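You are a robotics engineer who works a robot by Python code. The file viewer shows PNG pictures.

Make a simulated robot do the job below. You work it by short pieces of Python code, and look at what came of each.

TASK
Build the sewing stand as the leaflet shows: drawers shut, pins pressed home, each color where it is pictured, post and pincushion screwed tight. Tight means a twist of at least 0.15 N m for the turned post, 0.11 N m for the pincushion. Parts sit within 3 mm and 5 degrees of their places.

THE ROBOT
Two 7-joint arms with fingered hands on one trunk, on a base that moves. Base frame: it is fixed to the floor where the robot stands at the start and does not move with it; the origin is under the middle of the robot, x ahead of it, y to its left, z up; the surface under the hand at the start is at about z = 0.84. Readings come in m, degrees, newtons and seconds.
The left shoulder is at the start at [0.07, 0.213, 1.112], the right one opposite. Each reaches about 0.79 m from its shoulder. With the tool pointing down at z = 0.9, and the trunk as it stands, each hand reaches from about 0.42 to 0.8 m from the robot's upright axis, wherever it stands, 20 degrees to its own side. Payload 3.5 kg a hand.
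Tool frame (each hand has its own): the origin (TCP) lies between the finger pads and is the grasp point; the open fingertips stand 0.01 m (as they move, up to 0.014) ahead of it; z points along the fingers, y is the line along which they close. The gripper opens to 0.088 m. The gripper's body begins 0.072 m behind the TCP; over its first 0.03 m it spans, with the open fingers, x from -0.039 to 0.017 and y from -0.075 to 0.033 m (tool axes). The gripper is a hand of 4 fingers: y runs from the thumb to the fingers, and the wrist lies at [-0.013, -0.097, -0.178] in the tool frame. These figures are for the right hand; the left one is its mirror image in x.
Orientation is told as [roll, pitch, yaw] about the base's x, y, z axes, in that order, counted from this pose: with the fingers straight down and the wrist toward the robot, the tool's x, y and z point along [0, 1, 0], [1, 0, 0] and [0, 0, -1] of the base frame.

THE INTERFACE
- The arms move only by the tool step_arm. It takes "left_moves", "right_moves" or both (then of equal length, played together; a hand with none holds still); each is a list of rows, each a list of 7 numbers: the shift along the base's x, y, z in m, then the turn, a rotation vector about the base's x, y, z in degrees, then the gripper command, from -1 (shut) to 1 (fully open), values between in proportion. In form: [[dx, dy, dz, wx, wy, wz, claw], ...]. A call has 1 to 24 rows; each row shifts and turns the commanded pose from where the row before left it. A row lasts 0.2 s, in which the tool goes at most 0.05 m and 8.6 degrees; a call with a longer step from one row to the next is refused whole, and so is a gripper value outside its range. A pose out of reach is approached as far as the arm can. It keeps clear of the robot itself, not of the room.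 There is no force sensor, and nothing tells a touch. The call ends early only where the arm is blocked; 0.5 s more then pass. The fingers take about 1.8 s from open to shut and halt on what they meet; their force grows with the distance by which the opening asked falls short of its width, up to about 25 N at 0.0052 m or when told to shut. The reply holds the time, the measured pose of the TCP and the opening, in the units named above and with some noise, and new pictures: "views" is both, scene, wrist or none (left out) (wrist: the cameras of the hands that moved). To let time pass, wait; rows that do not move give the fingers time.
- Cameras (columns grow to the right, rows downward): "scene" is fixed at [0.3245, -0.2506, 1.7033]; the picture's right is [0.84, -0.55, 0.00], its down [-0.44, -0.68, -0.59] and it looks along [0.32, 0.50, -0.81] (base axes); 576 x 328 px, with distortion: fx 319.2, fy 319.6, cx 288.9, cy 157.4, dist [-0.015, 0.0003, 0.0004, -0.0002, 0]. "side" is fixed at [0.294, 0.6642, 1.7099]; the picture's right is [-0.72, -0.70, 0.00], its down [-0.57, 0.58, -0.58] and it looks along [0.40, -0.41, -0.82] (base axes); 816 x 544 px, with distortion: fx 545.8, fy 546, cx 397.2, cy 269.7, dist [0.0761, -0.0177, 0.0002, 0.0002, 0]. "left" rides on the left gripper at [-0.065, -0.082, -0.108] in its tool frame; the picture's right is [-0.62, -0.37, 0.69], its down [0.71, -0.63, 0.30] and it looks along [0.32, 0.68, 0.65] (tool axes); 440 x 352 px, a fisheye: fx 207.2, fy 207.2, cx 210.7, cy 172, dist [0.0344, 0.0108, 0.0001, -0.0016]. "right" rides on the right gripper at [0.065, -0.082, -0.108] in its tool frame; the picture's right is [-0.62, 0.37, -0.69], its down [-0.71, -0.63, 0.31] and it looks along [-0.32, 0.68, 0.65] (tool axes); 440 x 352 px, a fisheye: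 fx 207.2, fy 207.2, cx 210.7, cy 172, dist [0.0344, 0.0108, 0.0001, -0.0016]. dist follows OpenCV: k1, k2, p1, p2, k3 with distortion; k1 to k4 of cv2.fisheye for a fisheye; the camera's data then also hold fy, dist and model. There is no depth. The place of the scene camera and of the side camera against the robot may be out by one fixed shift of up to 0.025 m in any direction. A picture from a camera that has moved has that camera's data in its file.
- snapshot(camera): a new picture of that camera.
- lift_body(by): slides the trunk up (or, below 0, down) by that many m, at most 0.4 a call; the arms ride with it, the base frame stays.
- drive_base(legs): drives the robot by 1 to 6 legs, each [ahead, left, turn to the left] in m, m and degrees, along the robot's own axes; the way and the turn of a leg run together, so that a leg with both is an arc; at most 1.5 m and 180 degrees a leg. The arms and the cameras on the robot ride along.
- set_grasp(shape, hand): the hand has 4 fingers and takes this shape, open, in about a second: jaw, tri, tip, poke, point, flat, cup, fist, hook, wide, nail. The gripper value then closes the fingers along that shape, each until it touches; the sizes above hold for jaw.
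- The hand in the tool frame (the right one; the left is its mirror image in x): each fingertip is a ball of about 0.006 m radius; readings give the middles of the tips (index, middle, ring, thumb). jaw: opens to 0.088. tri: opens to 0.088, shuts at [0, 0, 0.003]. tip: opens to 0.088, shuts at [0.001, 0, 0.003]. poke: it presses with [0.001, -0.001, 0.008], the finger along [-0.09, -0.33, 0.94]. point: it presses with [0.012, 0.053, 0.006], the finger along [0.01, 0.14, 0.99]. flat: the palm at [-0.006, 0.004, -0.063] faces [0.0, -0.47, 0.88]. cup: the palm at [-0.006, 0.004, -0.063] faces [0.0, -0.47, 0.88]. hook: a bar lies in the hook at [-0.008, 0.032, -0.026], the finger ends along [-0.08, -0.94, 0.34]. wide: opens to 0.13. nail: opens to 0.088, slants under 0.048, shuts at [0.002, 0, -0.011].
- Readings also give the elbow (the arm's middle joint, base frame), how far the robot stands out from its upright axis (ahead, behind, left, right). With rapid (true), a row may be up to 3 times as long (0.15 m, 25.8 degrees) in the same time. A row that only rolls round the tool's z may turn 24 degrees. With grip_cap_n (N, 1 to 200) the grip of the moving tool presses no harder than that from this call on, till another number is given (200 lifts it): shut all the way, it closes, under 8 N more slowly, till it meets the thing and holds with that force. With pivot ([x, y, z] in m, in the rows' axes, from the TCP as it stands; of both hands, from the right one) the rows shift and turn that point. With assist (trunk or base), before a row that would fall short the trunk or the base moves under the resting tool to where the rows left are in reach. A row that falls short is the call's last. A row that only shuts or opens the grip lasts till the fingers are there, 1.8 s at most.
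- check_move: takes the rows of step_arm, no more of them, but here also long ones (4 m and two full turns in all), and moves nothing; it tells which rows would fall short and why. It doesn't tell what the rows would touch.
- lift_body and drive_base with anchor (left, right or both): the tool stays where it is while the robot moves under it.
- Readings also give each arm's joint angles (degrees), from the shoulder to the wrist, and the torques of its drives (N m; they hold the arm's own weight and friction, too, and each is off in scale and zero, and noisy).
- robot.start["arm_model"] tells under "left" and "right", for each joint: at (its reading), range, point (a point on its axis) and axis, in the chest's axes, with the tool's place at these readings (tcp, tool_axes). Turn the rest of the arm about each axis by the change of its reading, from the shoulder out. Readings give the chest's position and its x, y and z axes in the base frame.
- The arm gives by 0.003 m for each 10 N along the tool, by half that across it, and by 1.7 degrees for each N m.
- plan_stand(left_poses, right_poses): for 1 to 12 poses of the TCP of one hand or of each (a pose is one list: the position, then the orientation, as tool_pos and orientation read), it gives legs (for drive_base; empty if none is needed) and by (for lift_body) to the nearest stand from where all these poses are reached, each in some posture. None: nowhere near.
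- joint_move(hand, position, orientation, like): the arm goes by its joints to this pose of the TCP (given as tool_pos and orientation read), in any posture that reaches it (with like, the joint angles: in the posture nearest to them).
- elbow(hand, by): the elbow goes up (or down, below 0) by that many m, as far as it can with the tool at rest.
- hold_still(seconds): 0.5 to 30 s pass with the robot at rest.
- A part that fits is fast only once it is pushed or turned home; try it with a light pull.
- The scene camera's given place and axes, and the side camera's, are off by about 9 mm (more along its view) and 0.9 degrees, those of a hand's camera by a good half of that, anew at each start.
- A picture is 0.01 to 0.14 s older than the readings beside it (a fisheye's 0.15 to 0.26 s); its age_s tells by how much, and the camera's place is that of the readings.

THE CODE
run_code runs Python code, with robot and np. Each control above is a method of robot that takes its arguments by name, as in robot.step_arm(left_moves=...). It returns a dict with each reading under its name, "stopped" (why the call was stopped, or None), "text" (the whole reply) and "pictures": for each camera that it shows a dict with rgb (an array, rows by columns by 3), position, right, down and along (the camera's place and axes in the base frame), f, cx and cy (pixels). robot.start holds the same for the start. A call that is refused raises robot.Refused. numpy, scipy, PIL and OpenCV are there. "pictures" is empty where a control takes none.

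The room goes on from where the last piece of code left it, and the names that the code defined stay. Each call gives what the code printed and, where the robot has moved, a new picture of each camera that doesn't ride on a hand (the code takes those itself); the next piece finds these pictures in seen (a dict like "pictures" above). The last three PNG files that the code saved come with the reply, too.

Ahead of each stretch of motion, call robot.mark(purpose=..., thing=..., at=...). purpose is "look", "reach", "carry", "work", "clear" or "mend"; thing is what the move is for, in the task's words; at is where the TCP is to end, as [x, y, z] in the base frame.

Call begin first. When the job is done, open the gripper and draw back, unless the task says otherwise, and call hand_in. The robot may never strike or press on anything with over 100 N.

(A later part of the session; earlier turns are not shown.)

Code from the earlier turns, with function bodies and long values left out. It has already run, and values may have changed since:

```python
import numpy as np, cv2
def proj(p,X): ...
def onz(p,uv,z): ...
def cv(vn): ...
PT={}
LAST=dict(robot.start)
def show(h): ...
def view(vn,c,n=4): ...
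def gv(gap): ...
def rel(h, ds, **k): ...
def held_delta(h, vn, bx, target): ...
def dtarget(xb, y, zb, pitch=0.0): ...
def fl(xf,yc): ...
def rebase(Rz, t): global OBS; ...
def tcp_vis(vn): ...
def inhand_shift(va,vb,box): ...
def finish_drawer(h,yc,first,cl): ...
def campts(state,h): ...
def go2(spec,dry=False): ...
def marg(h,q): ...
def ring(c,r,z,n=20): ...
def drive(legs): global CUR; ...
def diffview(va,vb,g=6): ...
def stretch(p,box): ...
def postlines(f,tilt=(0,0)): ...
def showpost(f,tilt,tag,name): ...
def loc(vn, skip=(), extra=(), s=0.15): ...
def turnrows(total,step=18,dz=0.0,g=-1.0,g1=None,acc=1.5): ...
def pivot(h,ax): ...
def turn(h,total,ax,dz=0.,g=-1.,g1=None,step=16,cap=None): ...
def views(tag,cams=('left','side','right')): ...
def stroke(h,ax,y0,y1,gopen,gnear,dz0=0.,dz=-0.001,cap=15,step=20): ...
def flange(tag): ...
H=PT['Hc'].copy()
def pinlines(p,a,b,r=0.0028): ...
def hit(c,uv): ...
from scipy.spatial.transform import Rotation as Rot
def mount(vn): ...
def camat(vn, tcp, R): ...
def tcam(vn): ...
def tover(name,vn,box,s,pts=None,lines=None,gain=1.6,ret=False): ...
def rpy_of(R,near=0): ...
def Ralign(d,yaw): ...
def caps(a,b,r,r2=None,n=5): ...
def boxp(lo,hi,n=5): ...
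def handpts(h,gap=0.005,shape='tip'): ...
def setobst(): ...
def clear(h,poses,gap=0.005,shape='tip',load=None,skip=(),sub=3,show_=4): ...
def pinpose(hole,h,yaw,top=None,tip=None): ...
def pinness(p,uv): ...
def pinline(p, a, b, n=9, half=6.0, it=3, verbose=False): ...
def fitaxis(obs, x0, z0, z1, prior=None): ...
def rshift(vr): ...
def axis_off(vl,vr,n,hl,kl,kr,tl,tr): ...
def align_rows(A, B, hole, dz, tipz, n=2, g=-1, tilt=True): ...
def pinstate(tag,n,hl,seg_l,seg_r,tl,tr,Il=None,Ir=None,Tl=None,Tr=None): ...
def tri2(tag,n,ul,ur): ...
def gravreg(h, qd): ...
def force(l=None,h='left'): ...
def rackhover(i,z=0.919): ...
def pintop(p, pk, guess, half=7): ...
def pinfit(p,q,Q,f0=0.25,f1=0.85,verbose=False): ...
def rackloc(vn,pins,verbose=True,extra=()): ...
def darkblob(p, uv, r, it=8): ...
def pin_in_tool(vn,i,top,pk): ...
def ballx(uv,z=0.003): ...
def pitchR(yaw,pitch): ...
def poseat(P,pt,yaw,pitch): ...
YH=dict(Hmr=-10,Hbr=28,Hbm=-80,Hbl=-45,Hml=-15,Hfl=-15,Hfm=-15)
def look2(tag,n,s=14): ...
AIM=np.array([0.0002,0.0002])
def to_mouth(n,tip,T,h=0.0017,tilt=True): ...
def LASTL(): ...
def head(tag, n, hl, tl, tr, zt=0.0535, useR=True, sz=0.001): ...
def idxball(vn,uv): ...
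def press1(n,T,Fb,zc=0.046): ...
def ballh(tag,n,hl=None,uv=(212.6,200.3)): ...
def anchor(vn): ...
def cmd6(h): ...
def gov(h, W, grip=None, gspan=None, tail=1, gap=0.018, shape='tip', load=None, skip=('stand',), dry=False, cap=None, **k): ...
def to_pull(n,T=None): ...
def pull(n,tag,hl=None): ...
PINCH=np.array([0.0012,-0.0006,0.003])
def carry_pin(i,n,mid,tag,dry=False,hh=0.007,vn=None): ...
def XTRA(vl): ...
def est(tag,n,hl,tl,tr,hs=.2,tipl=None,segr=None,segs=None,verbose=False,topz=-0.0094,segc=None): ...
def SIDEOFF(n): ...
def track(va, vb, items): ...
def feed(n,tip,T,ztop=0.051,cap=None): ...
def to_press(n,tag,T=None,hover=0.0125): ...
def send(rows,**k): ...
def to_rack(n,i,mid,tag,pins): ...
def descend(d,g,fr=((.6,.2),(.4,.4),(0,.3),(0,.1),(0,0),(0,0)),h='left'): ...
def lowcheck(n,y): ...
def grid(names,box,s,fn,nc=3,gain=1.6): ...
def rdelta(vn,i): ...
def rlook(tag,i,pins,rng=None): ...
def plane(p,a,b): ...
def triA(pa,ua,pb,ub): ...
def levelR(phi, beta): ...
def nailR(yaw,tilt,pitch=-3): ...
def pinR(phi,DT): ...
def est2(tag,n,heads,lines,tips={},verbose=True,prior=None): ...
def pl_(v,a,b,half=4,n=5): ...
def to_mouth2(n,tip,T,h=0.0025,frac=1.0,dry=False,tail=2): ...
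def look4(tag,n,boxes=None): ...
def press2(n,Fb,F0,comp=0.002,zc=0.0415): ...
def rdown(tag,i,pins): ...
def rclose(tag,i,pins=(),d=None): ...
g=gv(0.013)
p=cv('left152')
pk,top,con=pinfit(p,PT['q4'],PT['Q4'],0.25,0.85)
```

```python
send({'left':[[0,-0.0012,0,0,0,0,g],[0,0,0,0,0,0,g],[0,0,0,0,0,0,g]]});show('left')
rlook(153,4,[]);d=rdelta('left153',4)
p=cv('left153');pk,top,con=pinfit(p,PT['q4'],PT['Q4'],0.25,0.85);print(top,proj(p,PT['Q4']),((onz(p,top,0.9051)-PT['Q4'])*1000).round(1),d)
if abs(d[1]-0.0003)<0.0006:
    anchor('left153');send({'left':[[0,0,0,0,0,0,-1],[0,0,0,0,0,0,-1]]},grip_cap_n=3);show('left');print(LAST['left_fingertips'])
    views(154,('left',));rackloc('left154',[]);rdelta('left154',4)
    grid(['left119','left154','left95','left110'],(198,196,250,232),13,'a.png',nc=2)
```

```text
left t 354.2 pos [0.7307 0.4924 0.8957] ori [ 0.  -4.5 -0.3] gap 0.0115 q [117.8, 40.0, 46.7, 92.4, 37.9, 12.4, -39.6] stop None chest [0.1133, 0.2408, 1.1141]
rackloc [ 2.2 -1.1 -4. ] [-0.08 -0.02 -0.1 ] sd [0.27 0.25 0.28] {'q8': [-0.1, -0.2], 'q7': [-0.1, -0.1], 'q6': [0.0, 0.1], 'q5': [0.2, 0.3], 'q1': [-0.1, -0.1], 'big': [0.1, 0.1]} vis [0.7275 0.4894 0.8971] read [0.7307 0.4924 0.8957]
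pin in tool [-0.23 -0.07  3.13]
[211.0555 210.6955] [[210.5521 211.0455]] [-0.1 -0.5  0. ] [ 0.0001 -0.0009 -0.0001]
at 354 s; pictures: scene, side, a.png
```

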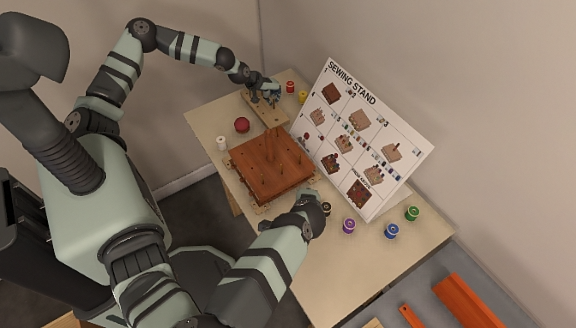

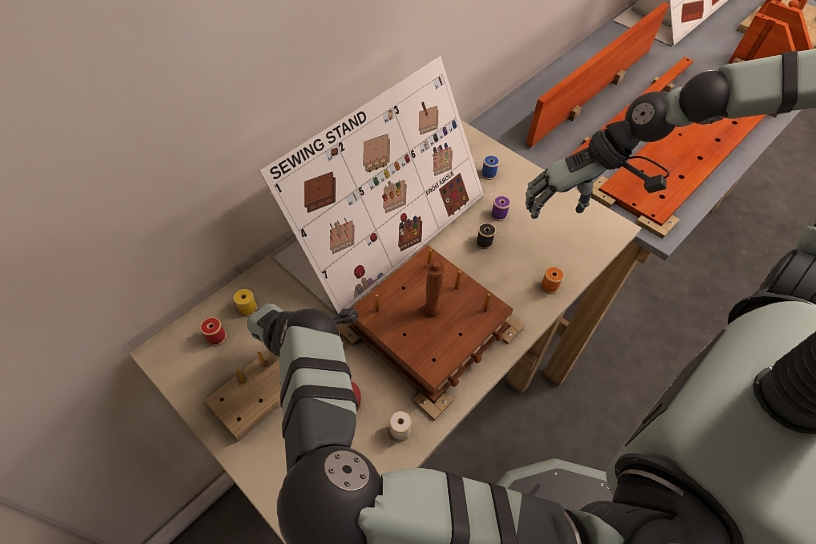

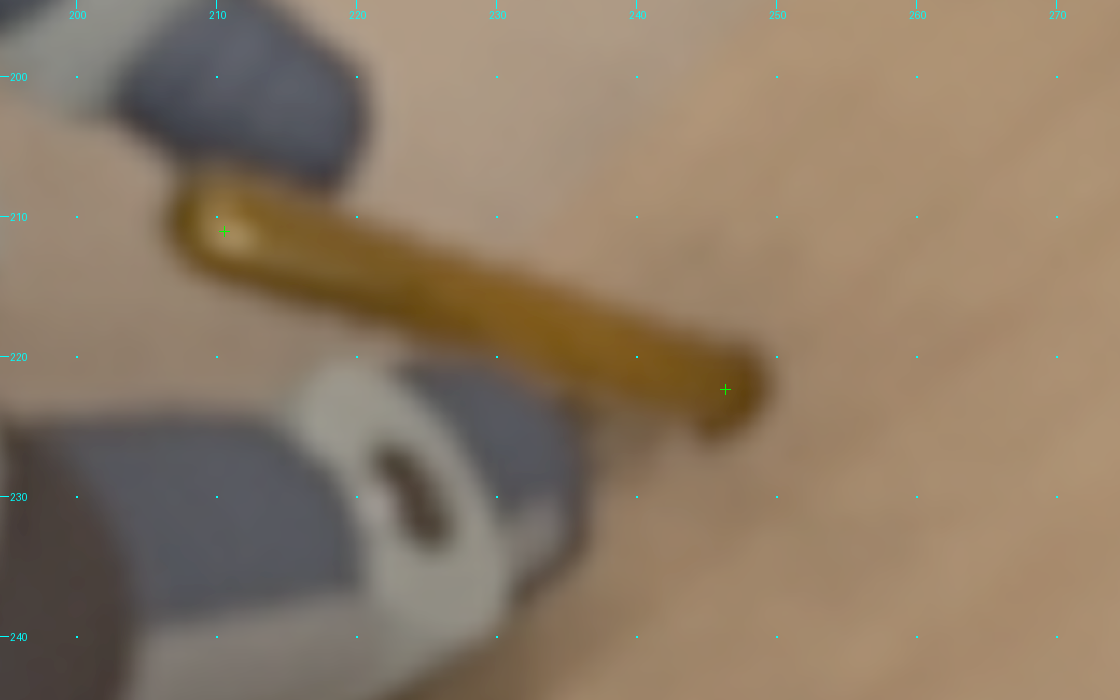

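```python
send({'left':[[0,0,-0.0016,0,0,0,g],[0,0,0,0,0,0,g],[0,0,0,0,0,0,g]]});show('left')
rlook(154,4,[]);d=rdelta('left154',4)
p=cv('left154');pk,top,con=pinfit(p,PT['q4'],PT['Q4'],0.25,0.85);print(top,proj(p,PT['Q4']),((onz(p,top,0.9051)-PT['Q4'])*1000).round(1),d)
```

```text
left t 354.9 pos [0.7294 0.4902 0.8941] ori [ 0.  -4.5 -0.3] gap 0.0115 q [117.6, 39.9, 46.6, 92.7, 37.8, 12.8, -39.4] stop None chest [0.1133, 0.2408, 1.1141]
rackloc [ 1.5 -1.8 -3.8] [-0.01 -0.04  0.01] sd [0.27 0.23 0.27] {'q8': [0.0, -0.1], 'q7': [-0.1, -0.1], 'q6': [-0.0, 0.0], 'q5': [0.2, 0.2], 'q1': [-0.2, -0.1], 'big': [0.1, 0.2]} vis [0.7268 0.4881 0.8956] read [0.7294 0.4902 0.8941]
pin in tool [1.12 0.73 1.64]
[207.8938 210.4344] [[207.5047 210.7497]] [-0.1 -0.4  0. ] [0.0008 0.0004 0.0014]
at 355 s; pictures: scene, side, a.png
```

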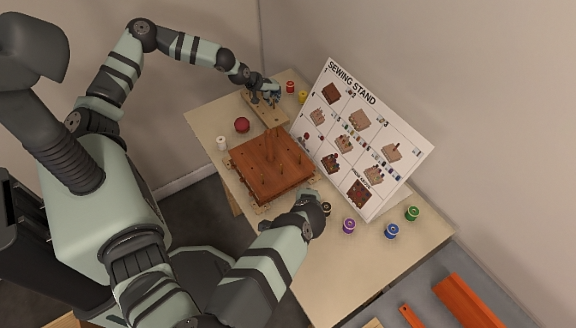

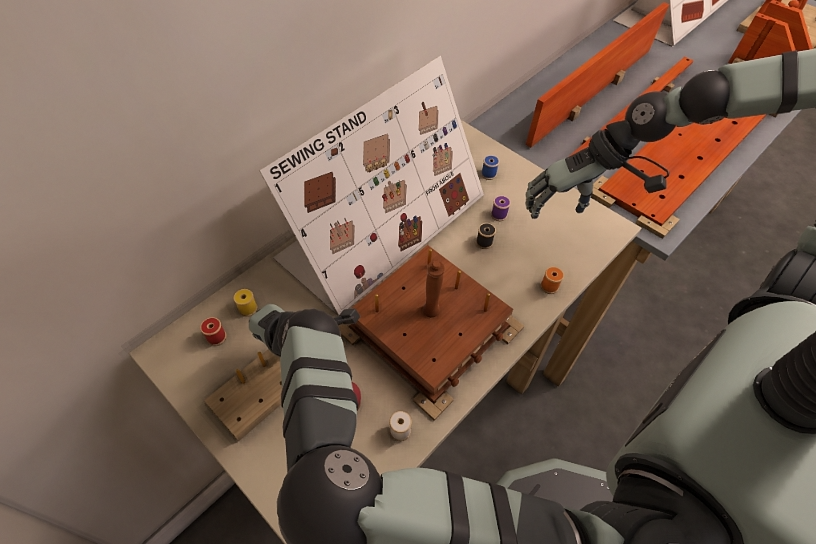

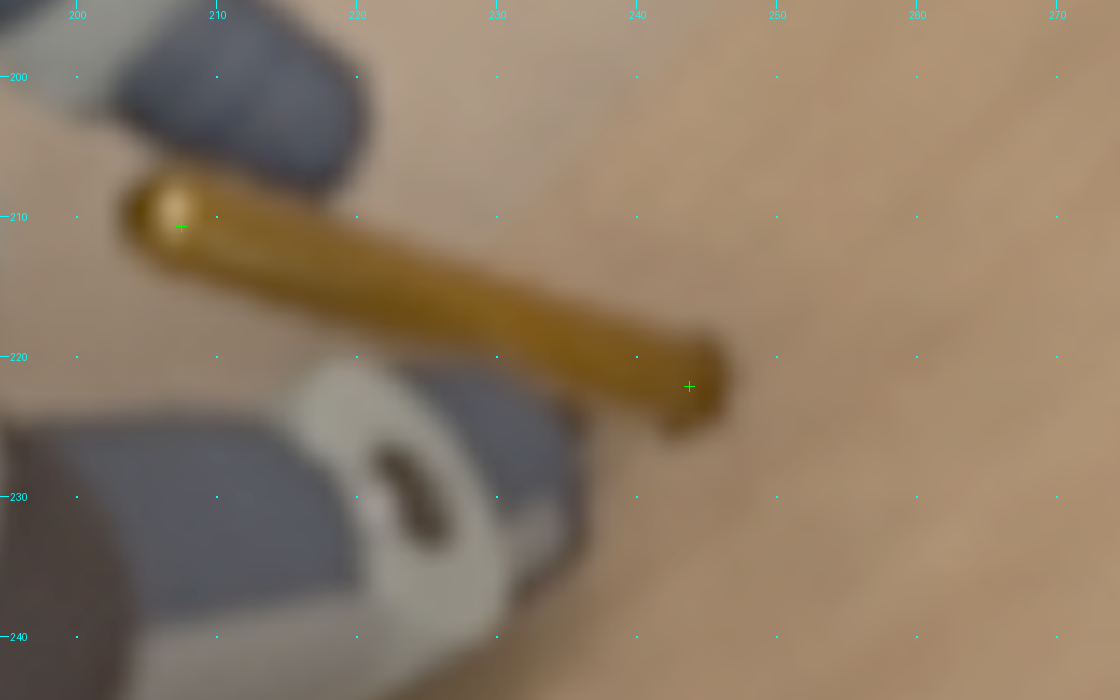

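```python
anchor('left154');send({'left':[[0,0,0,0,0,0,-1],[0,0,0,0,0,0,-1]]},grip_cap_n=3);show('left');print(LAST['left_fingertips'])
views(155,('left',));rackloc('left155',[]);rdelta('left155',4)
grid(['left119','left155','left95','left110'],(198,196,250,232),13,'a.png',nc=2)
```

```text
left t 356.1 pos [0.7298 0.4906 0.8937] ori [ 0.  -4.4 -0.3] gap 0.0009 q [117.5, 39.9, 46.6, 92.5, 37.8, 12.7, -39.5] stop None chest [0.1133, 0.2409, 1.1141]
[[-0.0014, 0.0065, 0.0037], [0.0069, -0.0027, -0.0437], [0.0206, -0.0056, -0.0502], [0.0, -0.0081, 0.0037]]
rackloc [ 1.6 -1.8 -3.9] [-0.02 -0.04  0.01] sd [0.27 0.23 0.28] {'q8': [-0.0, -0.1], 'q7': [-0.1, -0.2], 'q6': [0.0, 0.1], 'q5': [0.2, 0.3], 'q1': [-0.2, -0.1], 'big': [0.2, 0.2]} vis [0.727  0.4884 0.8951] read [0.7298 0.4906 0.8937]
pin in tool [0.82 0.55 1.17]
at 356 s; pictures: scene, side, a.png
```

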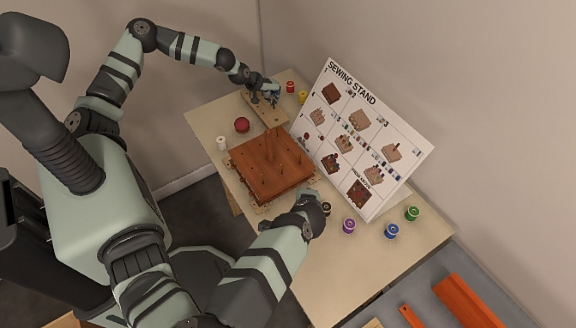

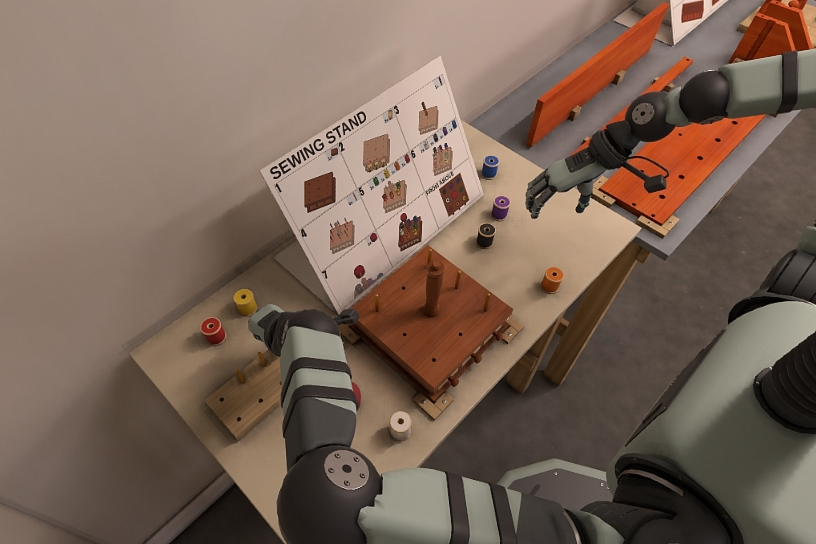

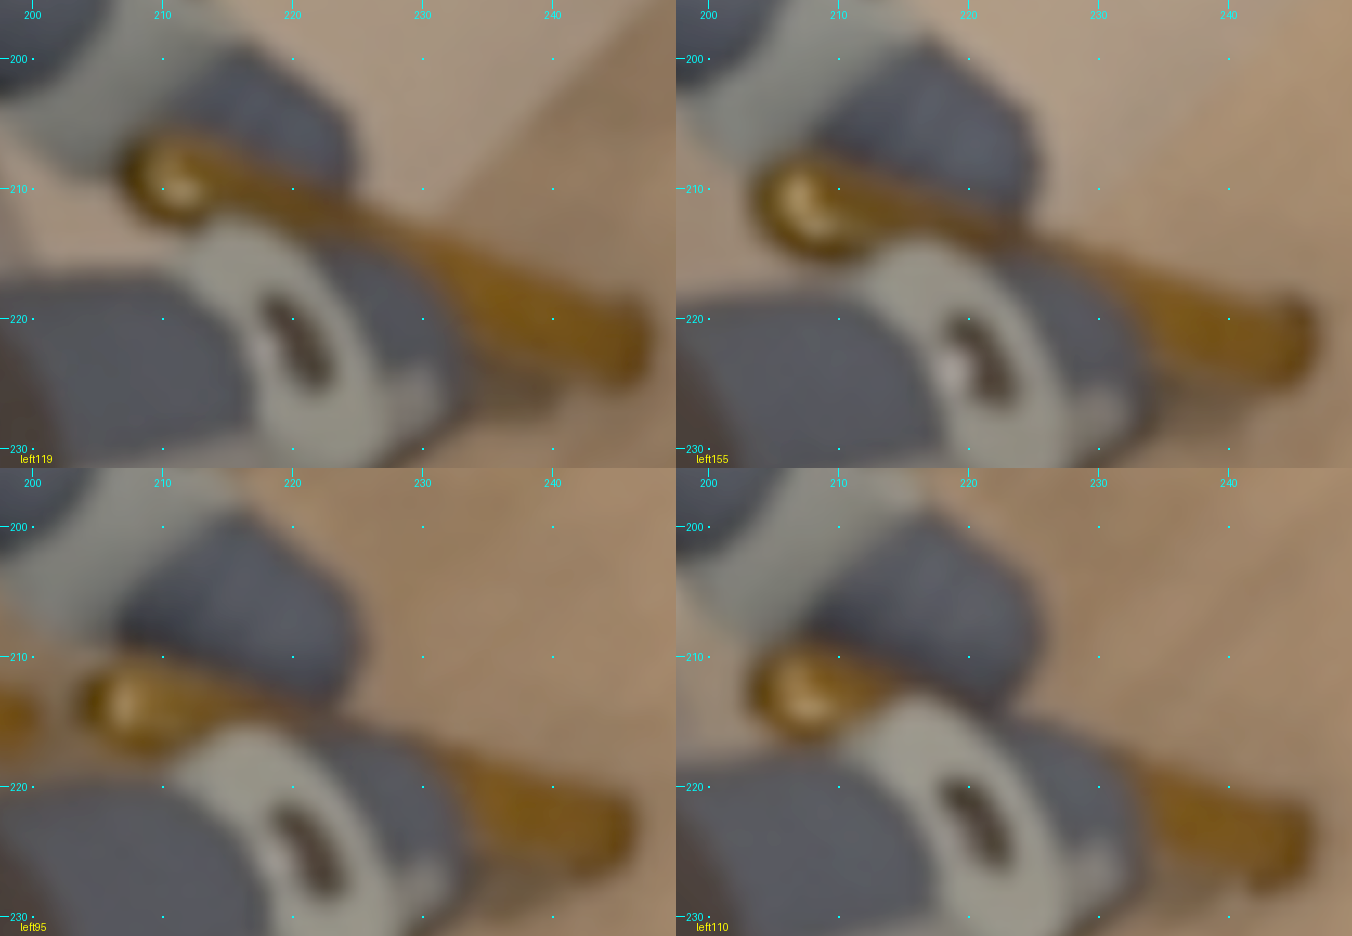

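```python
YH['Hbm']=-65
carry_pin(4,'Hbm',[(0.71,0.44,1.0,.2),(0.675,0.33,1.025,.8)],156,vn='left155',hh=0.006)
view('side156','side',8)
```

```text
clear [('Q3', 11, 0.0, [0.033, -0.001, -0.01]), ('post', 27, 13.0, [-0.02, -0.015, -0.072]), ('Pbl', 27, 9.3, [0.001, -0.004, 0.048]), ('stud', 34, 13.0, [-0.02, -0.015, -0.081])]
17 every row is in reach
left fingertips at the last pose, as n
left t 359.8 pos [0.653  0.2768 0.954 ] ori [  0.   -4.4 -64.7] gap 0.0009 q [119.8, 28.6, 55.2, 94.3, 24.0, -19.4, -75.0] stop None chest [0.1142, 0.2402, 1.1134]
[[-0.0014, 0.0065, 0.0037], [0.0076, -0.0031, -0.0436], [0.021, -0.0051, -0.0513], [0.0, -0.0081, 0.0037]]
loc left156 2 holes [ 0.6 -3.6 -0.3] [ 0.02  0.01 -0.04] max res px 0.03
at 360 s; pictures: scene, side, b.png, a.png
```

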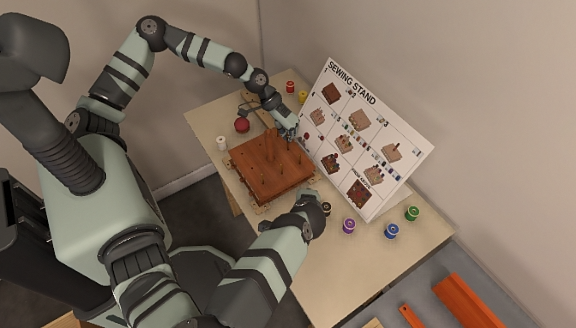

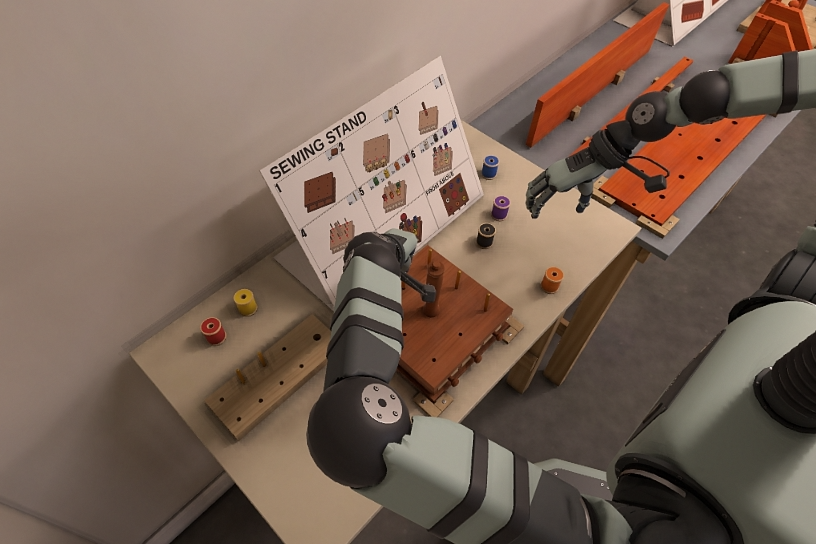

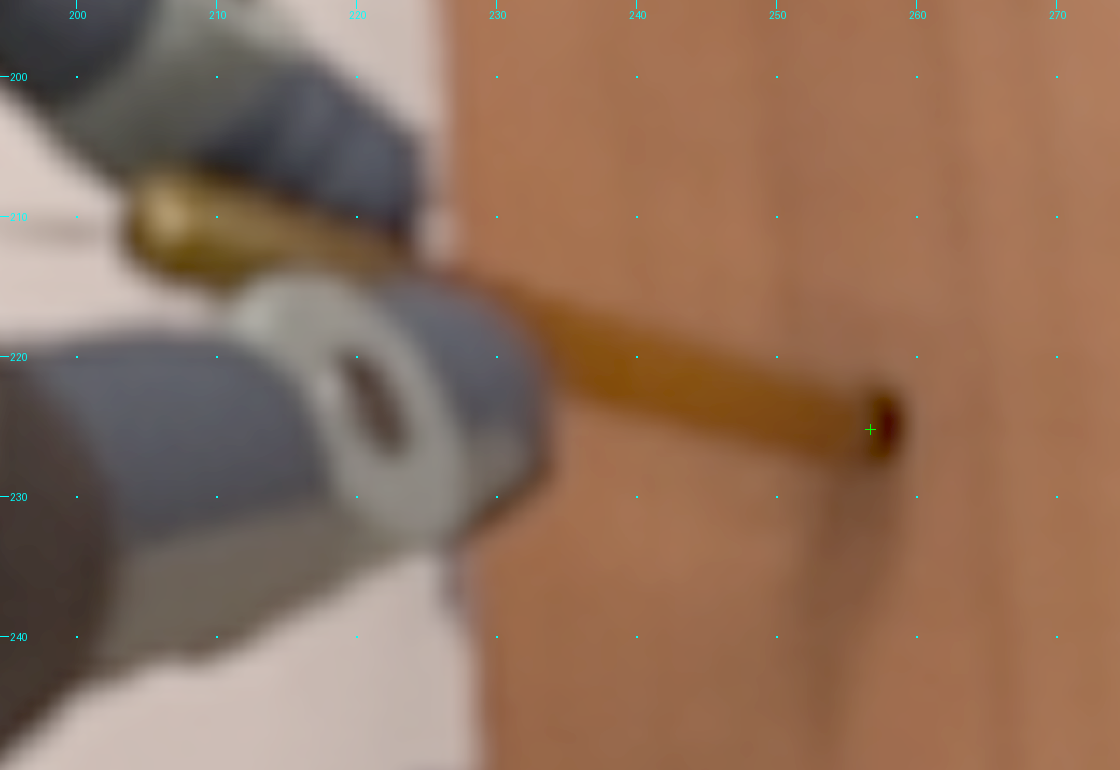

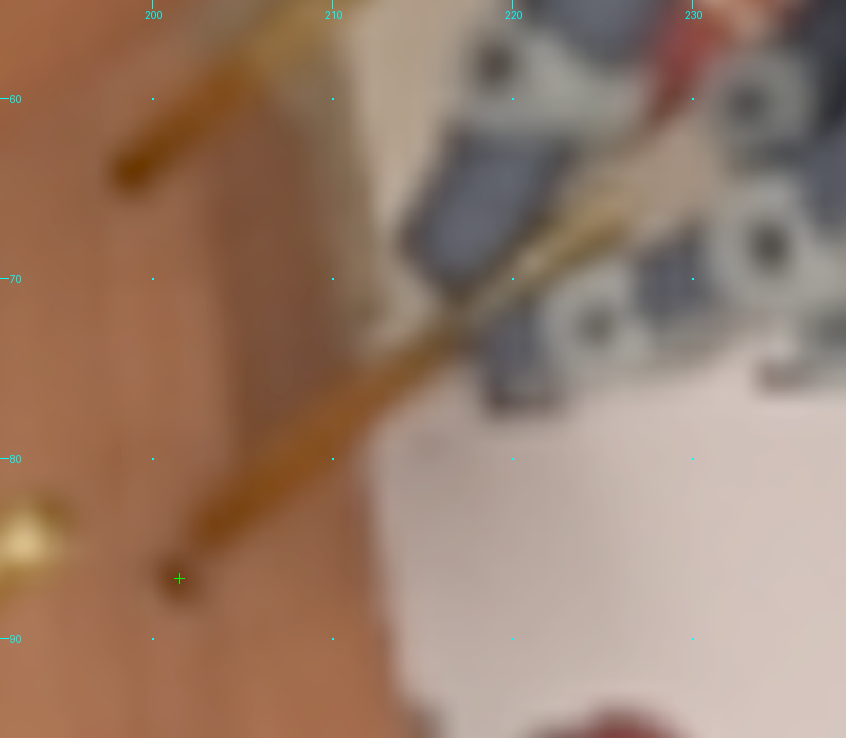

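```python
T,tip=est(156,'Hbm',(256.6,225.1),(207.0,211.0),(224.9,66.8),segr=((204.3,83.2),(210,78.6)),verbose=True,topz=-0.0100)
def to_mouth(n,tip,T,h=0.0015,tilt=True):
    anchor(LASTL());d=(T-tip)/np.linalg.norm(T-tip);ax=np.cross(d,[0,0,1.])
    if not tilt or np.linalg.norm(ax)<np.radians(2.5): ax*=0
    t=tcp_vis(LASTL());tip2=t+Rot.from_rotvec(ax).apply(tip-t);sh=PT[n]+np.r_[AIM,h]-tip2
    fr=((1,0.25),(0,0.75)) if np.any(ax) else ((1,1),)
    rows=[[float(v) for v in [sh[0]*f,sh[1]*f,sh[2]*z,*(np.degrees(ax)*f),-1]] for f,z in fr+((0,0),(0,0))]
    send({'left':rows});show('left');print(np.round(sh*1000,1),np.degrees(ax).round(1),force()[0])
AIM=np.array([0.,0.])
if tip[2]-H[2]>0.004 and np.linalg.norm((tip-PT['Hbm'])[:2])<0.006:
    to_mouth('Hbm',tip,T);look2(157,'Hbm')
```

```text
loc left156 3 holes [ 0.6 -3.6 -0.2] [ 0.01  0.02 -0.06] max res px 0.06
line [237.34 220.29] [252.01 224.38] res [-0.09  0.08 -0.01 -0.02  0.04 -0.    0.06  0.04 -0.1 ] width [6.5 6.3 6.4 6.1 6.  6.1 5.7 5.7 5.5]
line [204.15  83.02] [210.   78.6] res [ 0.05 -0.   -0.05 -0.07  0.    0.06  0.04  0.03 -0.05] width [3.1 3.2 3.3 3.3 3.1 3.2 3.4 3.7 3.9]
top [-0.6  1.7 63.8] tip [-1.59  1.46  5.85] sd [0.32 0.2  0.38] tilt 1.0 pinch [ 0.  -0.1  3. ] topz -10.4 maxres 1.2 tip px [254.7 225.2] hole px [256.6 225.2]
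left t 360.6 pos [0.6546 0.2755 0.9488] ori [  0.   -4.4 -64.7] gap 0.0009 q [119.1, 28.0, 55.0, 93.6, 23.6, -19.2, -75.2] stop None chest [0.1141, 0.2403, 1.1134]
[ 1.6 -1.5 -4.3] [ 0. -0.  0.] [ 0.7 -0.8 -1.1]
loc left157 2 holes [ 0.8 -2.2 -0.4] [0.06 0.03 0.01] max res px 0.08
at 361 s; pictures: scene, side, b.png, a.png
```

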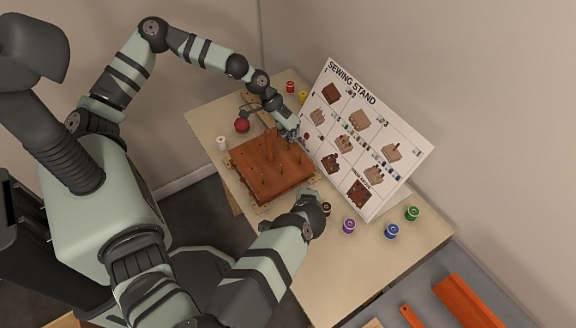

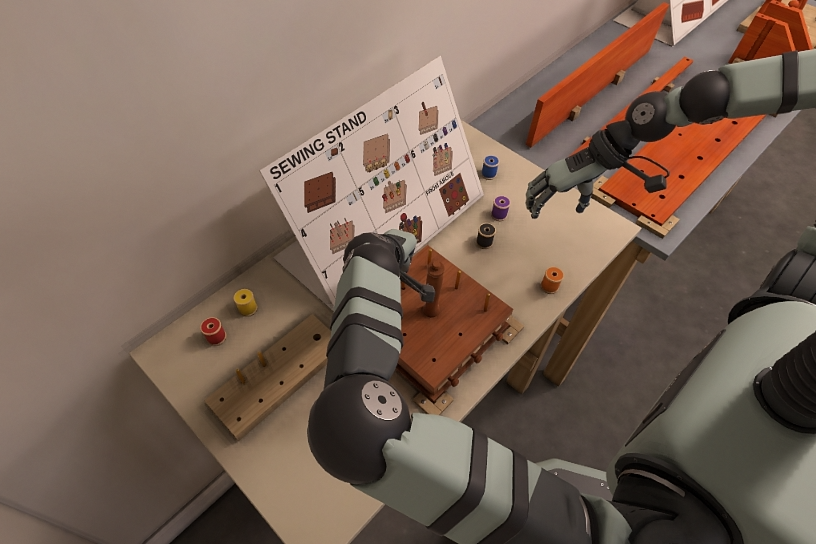

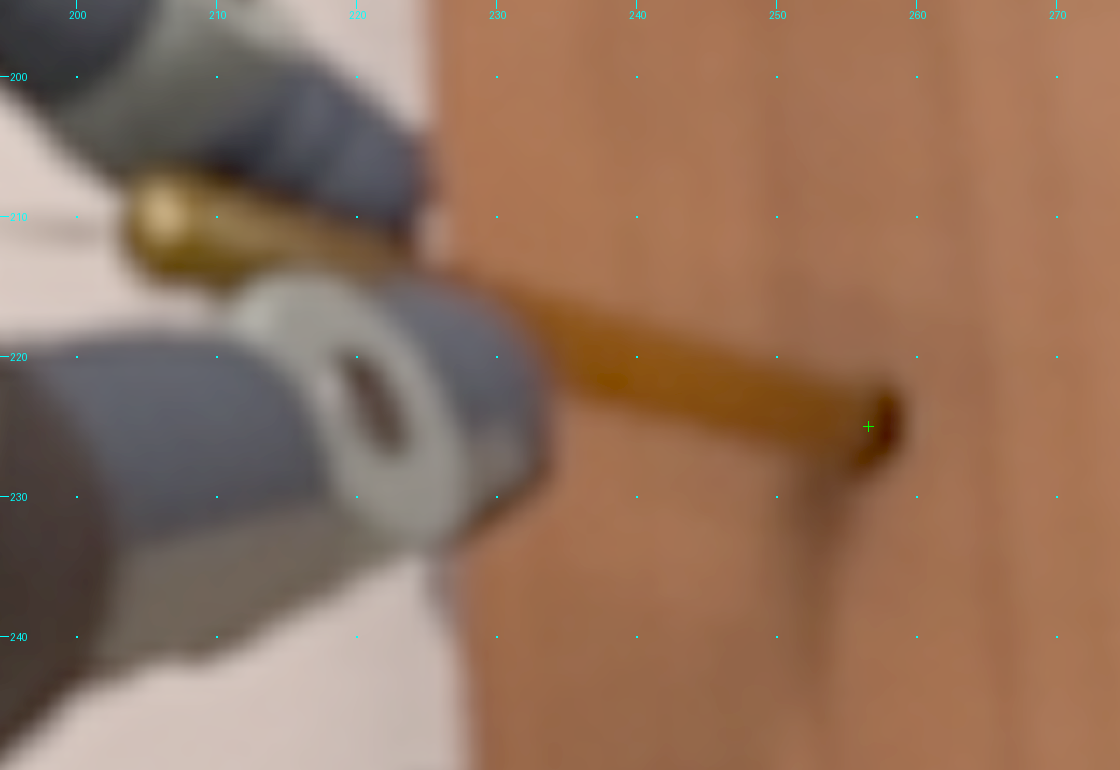

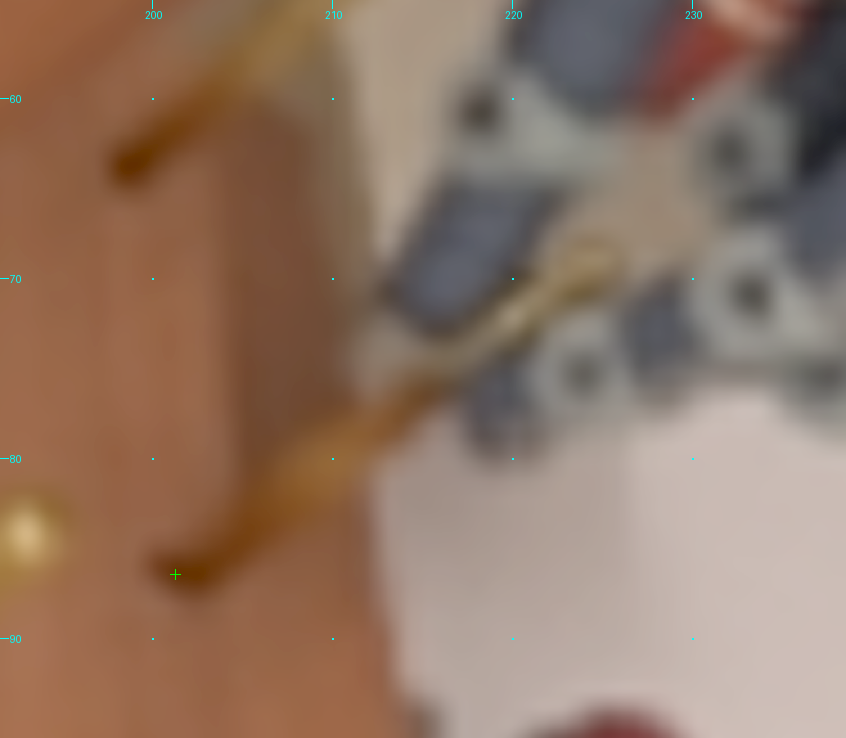

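```python
T,tip=est(157,'Hbm',(256.5,225.1),(207.0,211.0),(224.3,69.3),segr=((204.8,84.4),(210,80.3)),verbose=True,topz=-0.0102)
print((tcp_vis('left157')-tcp_vis('left156'))*1000)
```

```text
loc left157 3 holes [ 0.8 -2.2 -0.3] [0.07 0.05 0.02] max res px 0.06
line [237.36 220.13] [252.   223.96] res [ 0.04 -0.04 -0.01 -0.02 -0.04  0.07  0.06 -0.04 -0.02] width [6.5 6.4 6.3 6.2 6.  6.1 5.8 5.9 5.7]
line [204.66  84.22] [210.05  80.36] res [ 0.14  0.03 -0.08 -0.14 -0.07  0.02  0.04  0.06  0.01] width [3.2 3.5 3.7 3.9 3.9 3.8 4.  4.4 4.6]
top [ 2.3  0.2 59.3] tip [ 1.   -0.21  1.28] sd [0.36 0.21 0.38] tilt 1.3 pinch [-0.4 -0.1  3. ] topz -10.4 maxres 0.5 tip px [254.8 224.9] hole px [256.6 225. ]
[ 3.2108 -1.3439 -4.6141]
at 361 s; pictures: none, as the robot has not moved
```

```python
def recentre(n,tip,h=0.0010,up=0.0025):
    sh=PT[n]+[0,0,h]-tip
    send({'left':[[float(sh[0]),float(sh[1]),up,0,0,0,-1],[0,0,float(sh[2]-up),0,0,0,-1]]+[[0,0,0,0,0,0,-1]]*2});show('left');print((sh*1000).round(1),force()[0])
recentre('Hbm',tip,up=0.003);look2(158,'Hbm');print((tcp_vis('left158')-tcp_vis('left157'))*1000)
```

```text
left t 361.4 pos [0.6553 0.2752 0.9491] ori [  0.   -4.4 -64.7] gap 0.0009 q [119.2, 28.2, 55.0, 93.8, 23.5, -19.2, -75.2] stop None chest [0.1143, 0.2402, 1.1134]
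[-1.   0.2 -0.3] [ 0.5 -0.2 -0.3]
loc left158 2 holes [ 1.2 -2.6 -1.5] [ 0.05  0.05 -0.  ] max res px 0.08
[-0.8721  0.9247  0.1336]
at 361 s; pictures: scene, side, b.png, a.png
```

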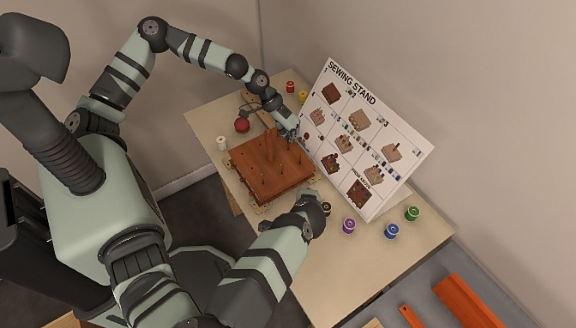

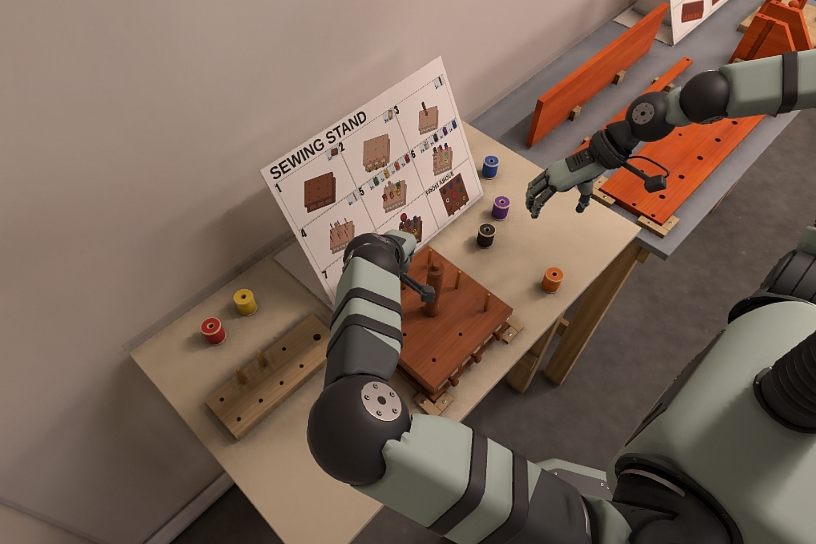

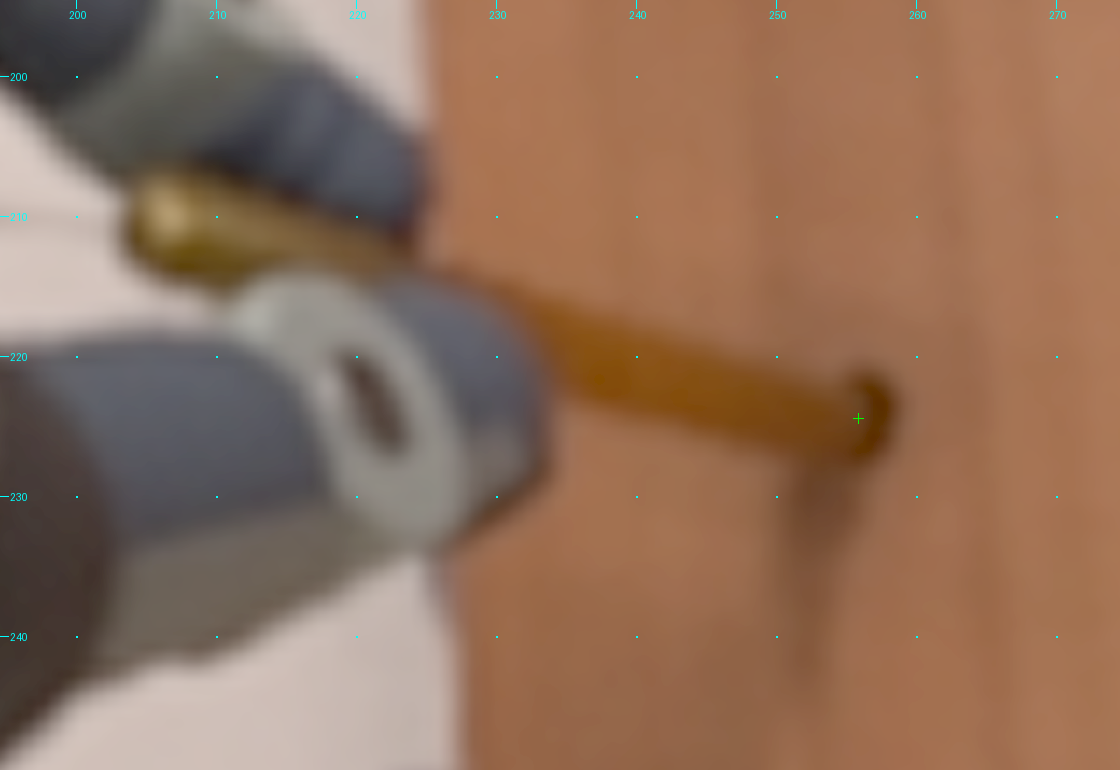

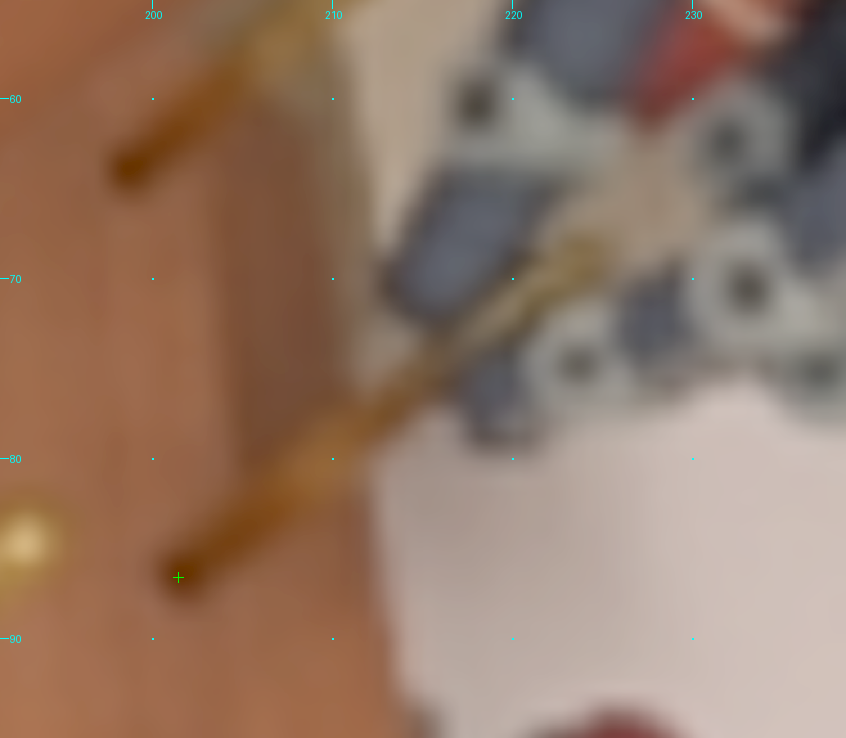

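```python
T,tip=est(158,'Hbm',(255.9,224.3),(207.0,211.0),(223.9,68.9),segr=((204.6,84.0),(210,80.0)),verbose=True,topz=-0.0102)
def feed2(n,tip,depth=0.0025):
    sh=PT[n]-[0,0,depth]-tip
    robot.mark(purpose='work',thing='pin',at=[round(float(v),3) for v in PT[n]+[0,0,0.043]])
    send({'left':[[float(sh[0]),float(sh[1]),float(sh[2]),0,0,0,-1]]+[[0,0,0,0,0,0,-1]]*2});show('left');print((sh*1000).round(1),LAST['left_fingertips'],force()[0])
if np.linalg.norm((tip-PT['Hbm'])[:2])<0.0008:
    feed2('Hbm',tip,0.002);look2(159,'Hbm');print((tcp_vis('left159')-tcp_vis('left158'))*1000)
```

```text
loc left158 3 holes [ 1.2 -2.6 -1.5] [ 0.04  0.05 -0.01] max res px 0.09
line [237.23 220.32] [251.1  224.16] res [ 0.01  0.05 -0.07 -0.02 -0.05  0.05  0.07  0.02 -0.05] width [6.6 6.4 6.6 6.3 6.1 6.  5.9 5.8 5.5]
line [204.59  83.99] [210.06  80.08] res [ 0.11  0.02 -0.05 -0.08 -0.06 -0.02 -0.03  0.06  0.06] width [3.4 3.5 3.5 3.6 3.7 3.8 4.1 4.5 4.6]
top [ 1.5  1.1 59.4] tip [0.84 0.8  1.4 ] sd [0.35 0.21 0.38] tilt 0.7 pinch [-0.2 -0.   3. ] topz -10.4 maxres 1.1 tip px [254.3 225.2] hole px [255.9 224.4]
at 361 s; pictures: none, as the robot has not moved
```

```python
robot.mark(purpose='work',thing='pin',at=[round(float(v),3) for v in PT['Hbm']+[0,0,0.043]])
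send({'left':[[-0.0007,-0.0008,-0.0009,0,0,0,-1],[0,0,-0.0024,0,0,0,-1]]+[[0,0,0,0,0,0,-1]]*2});show('left');print(LAST['left_fingertips'],force()[0])
look2(159,'Hbm');print((tcp_vis('left159')-tcp_vis('left158'))*1000)
```

```text
left t 362.6 pos [0.6532 0.2733 0.9457] ori [  0.   -4.4 -64.7] gap 0.0009 q [118.8, 27.9, 54.9, 93.9, 23.3, -18.7, -75.1] stop None chest [0.114, 0.2403, 1.1134]
[[-0.0014, 0.0065, 0.0037], [0.0076, -0.0031, -0.0436], [0.021, -0.0051, -0.0513], [0.0, -0.0081, 0.0037]] [0.1 0.5 1.4]
loc left159 2 holes [ 1.4 -3.1 -3.2] [ 0.05  0.06 -0.  ] max res px 0.08
[-1.3907 -1.8715 -2.6729]
at 363 s; pictures: scene, side, b.png, a.png
```

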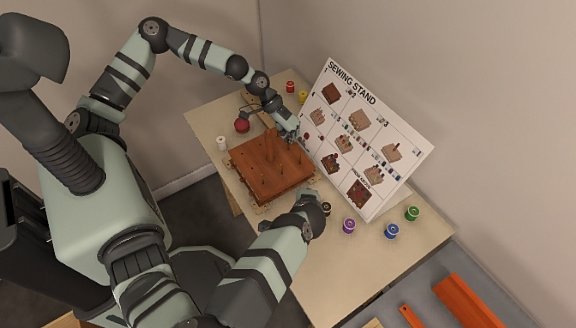

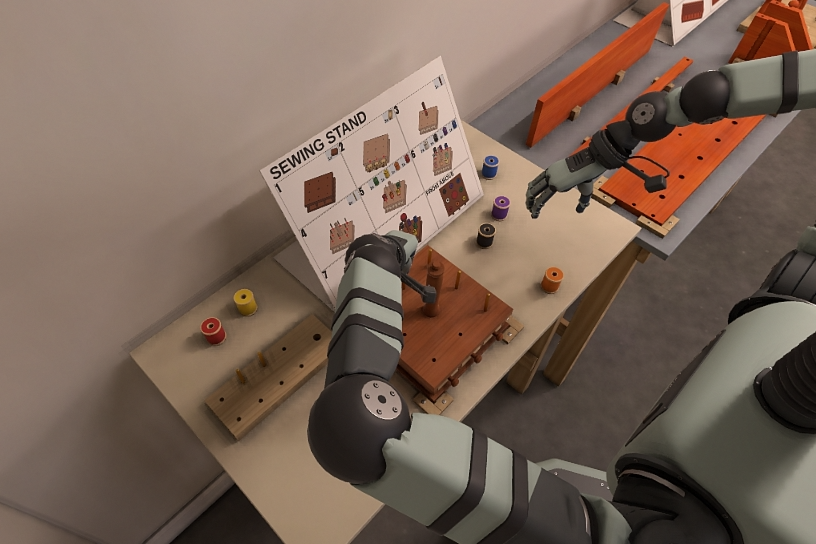

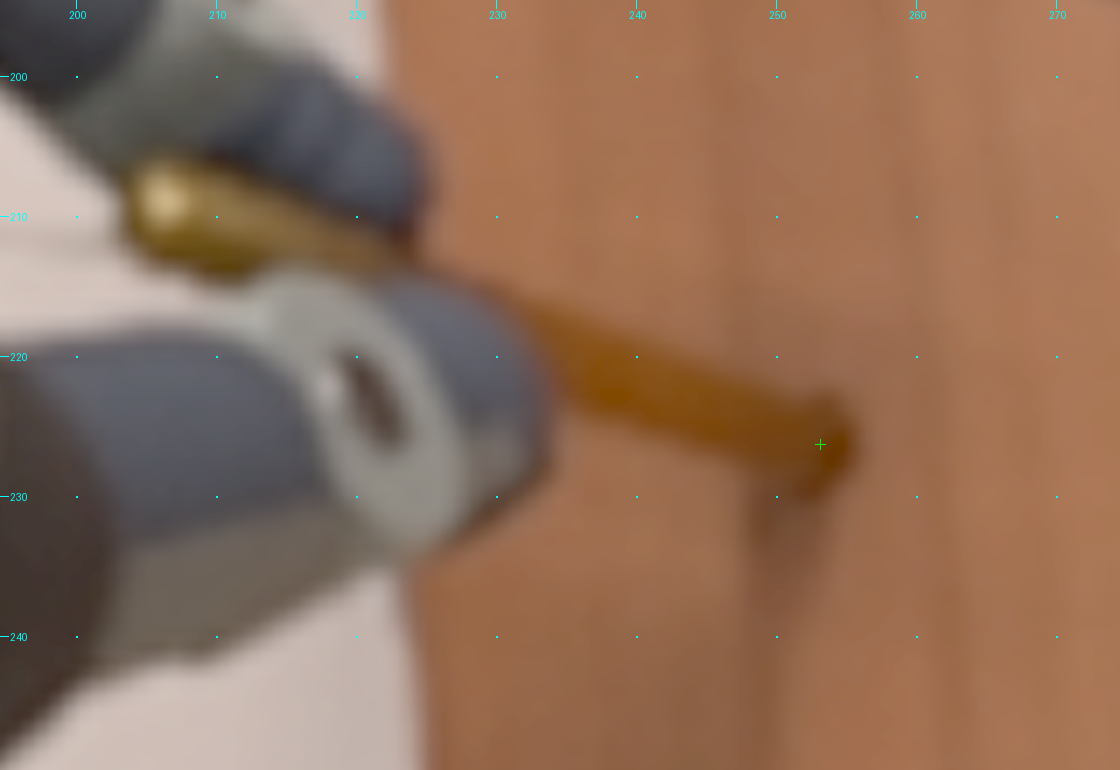

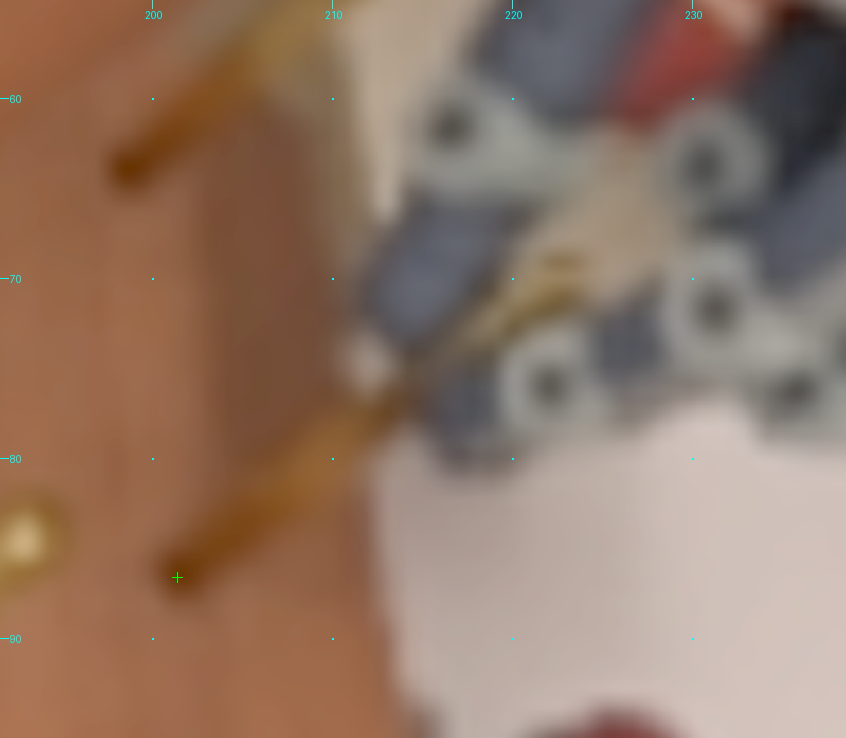

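```python
T,tip=est(159,'Hbm',(253.1,226.3),(207.1,210.0),(222.2,70.2),segr=((204.3,84.3),(210,80.0)),verbose=True,topz=-0.0102)
if tip[2]-H[2]<-0.0008 and np.linalg.norm((tip-PT['Hbm'])[:2])<0.0008:
    b=(PT['Hbm']-T)[:2]*0.7
    send({'left':[[float(b[0]),float(b[1]),-0.0028,0,0,0,-1]]+[[0,0,0,0,0,0,-1]]*2});show('left');print(LAST['left_fingertips'],force()[0])
    look2(160,'Hbm');print((tcp_vis('left160')-tcp_vis('left159'))*1000)
```

```text
loc left159 3 holes [ 1.4 -3.1 -3.1] [ 0.05  0.07 -0.  ] max res px 0.08
line [237.37 221.13] [248.56 224.88] res [ 0.05  0.02 -0.08 -0.03 -0.03  0.05  0.07 -0.05  0.  ] width [6.6 6.6 6.4 6.4 6.2 6.1 5.9 6.  6. ]
line [204.18  84.15] [209.98  79.98] res [ 0.04 -0.02 -0.04  0.02  0.04 -0.03 -0.07  0.01  0.05] width [3.3 3.4 3.4 3.3 3.4 4.  4.2 4.5 4.7]
top [-0.3 -1.4 56.8] tip [-0.04  0.31 -1.13] sd [0.38 0.24 0.38] tilt 1.7 pinch [-0.4  0.1  3. ] topz -10.5 maxres 1.7 tip px [253.9 226.8] hole px [253.1 226.3]
left t 363.3 pos [0.6535 0.275  0.9444] ori [  0.   -4.5 -64.7] gap 0.0011 q [118.7, 28.1, 54.7, 94.0, 23.1, -18.6, -75.3] stop None chest [0.1138, 0.2402, 1.1134]
[[-0.0008, 0.0059, 0.0035], [0.0076, -0.0031, -0.0436], [0.021, -0.0051, -0.0513], [0.0, -0.0081, 0.0037]] [ 0.3 -0.   2.6]
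loc left160 2 holes [ 2.4 -2.9 -1.4] [0.09 0.07 0.03] max res px 0.14
[ 0.3471  1.0606 -1.6471]
at 363 s; pictures: scene, side, b.png, a.png
```

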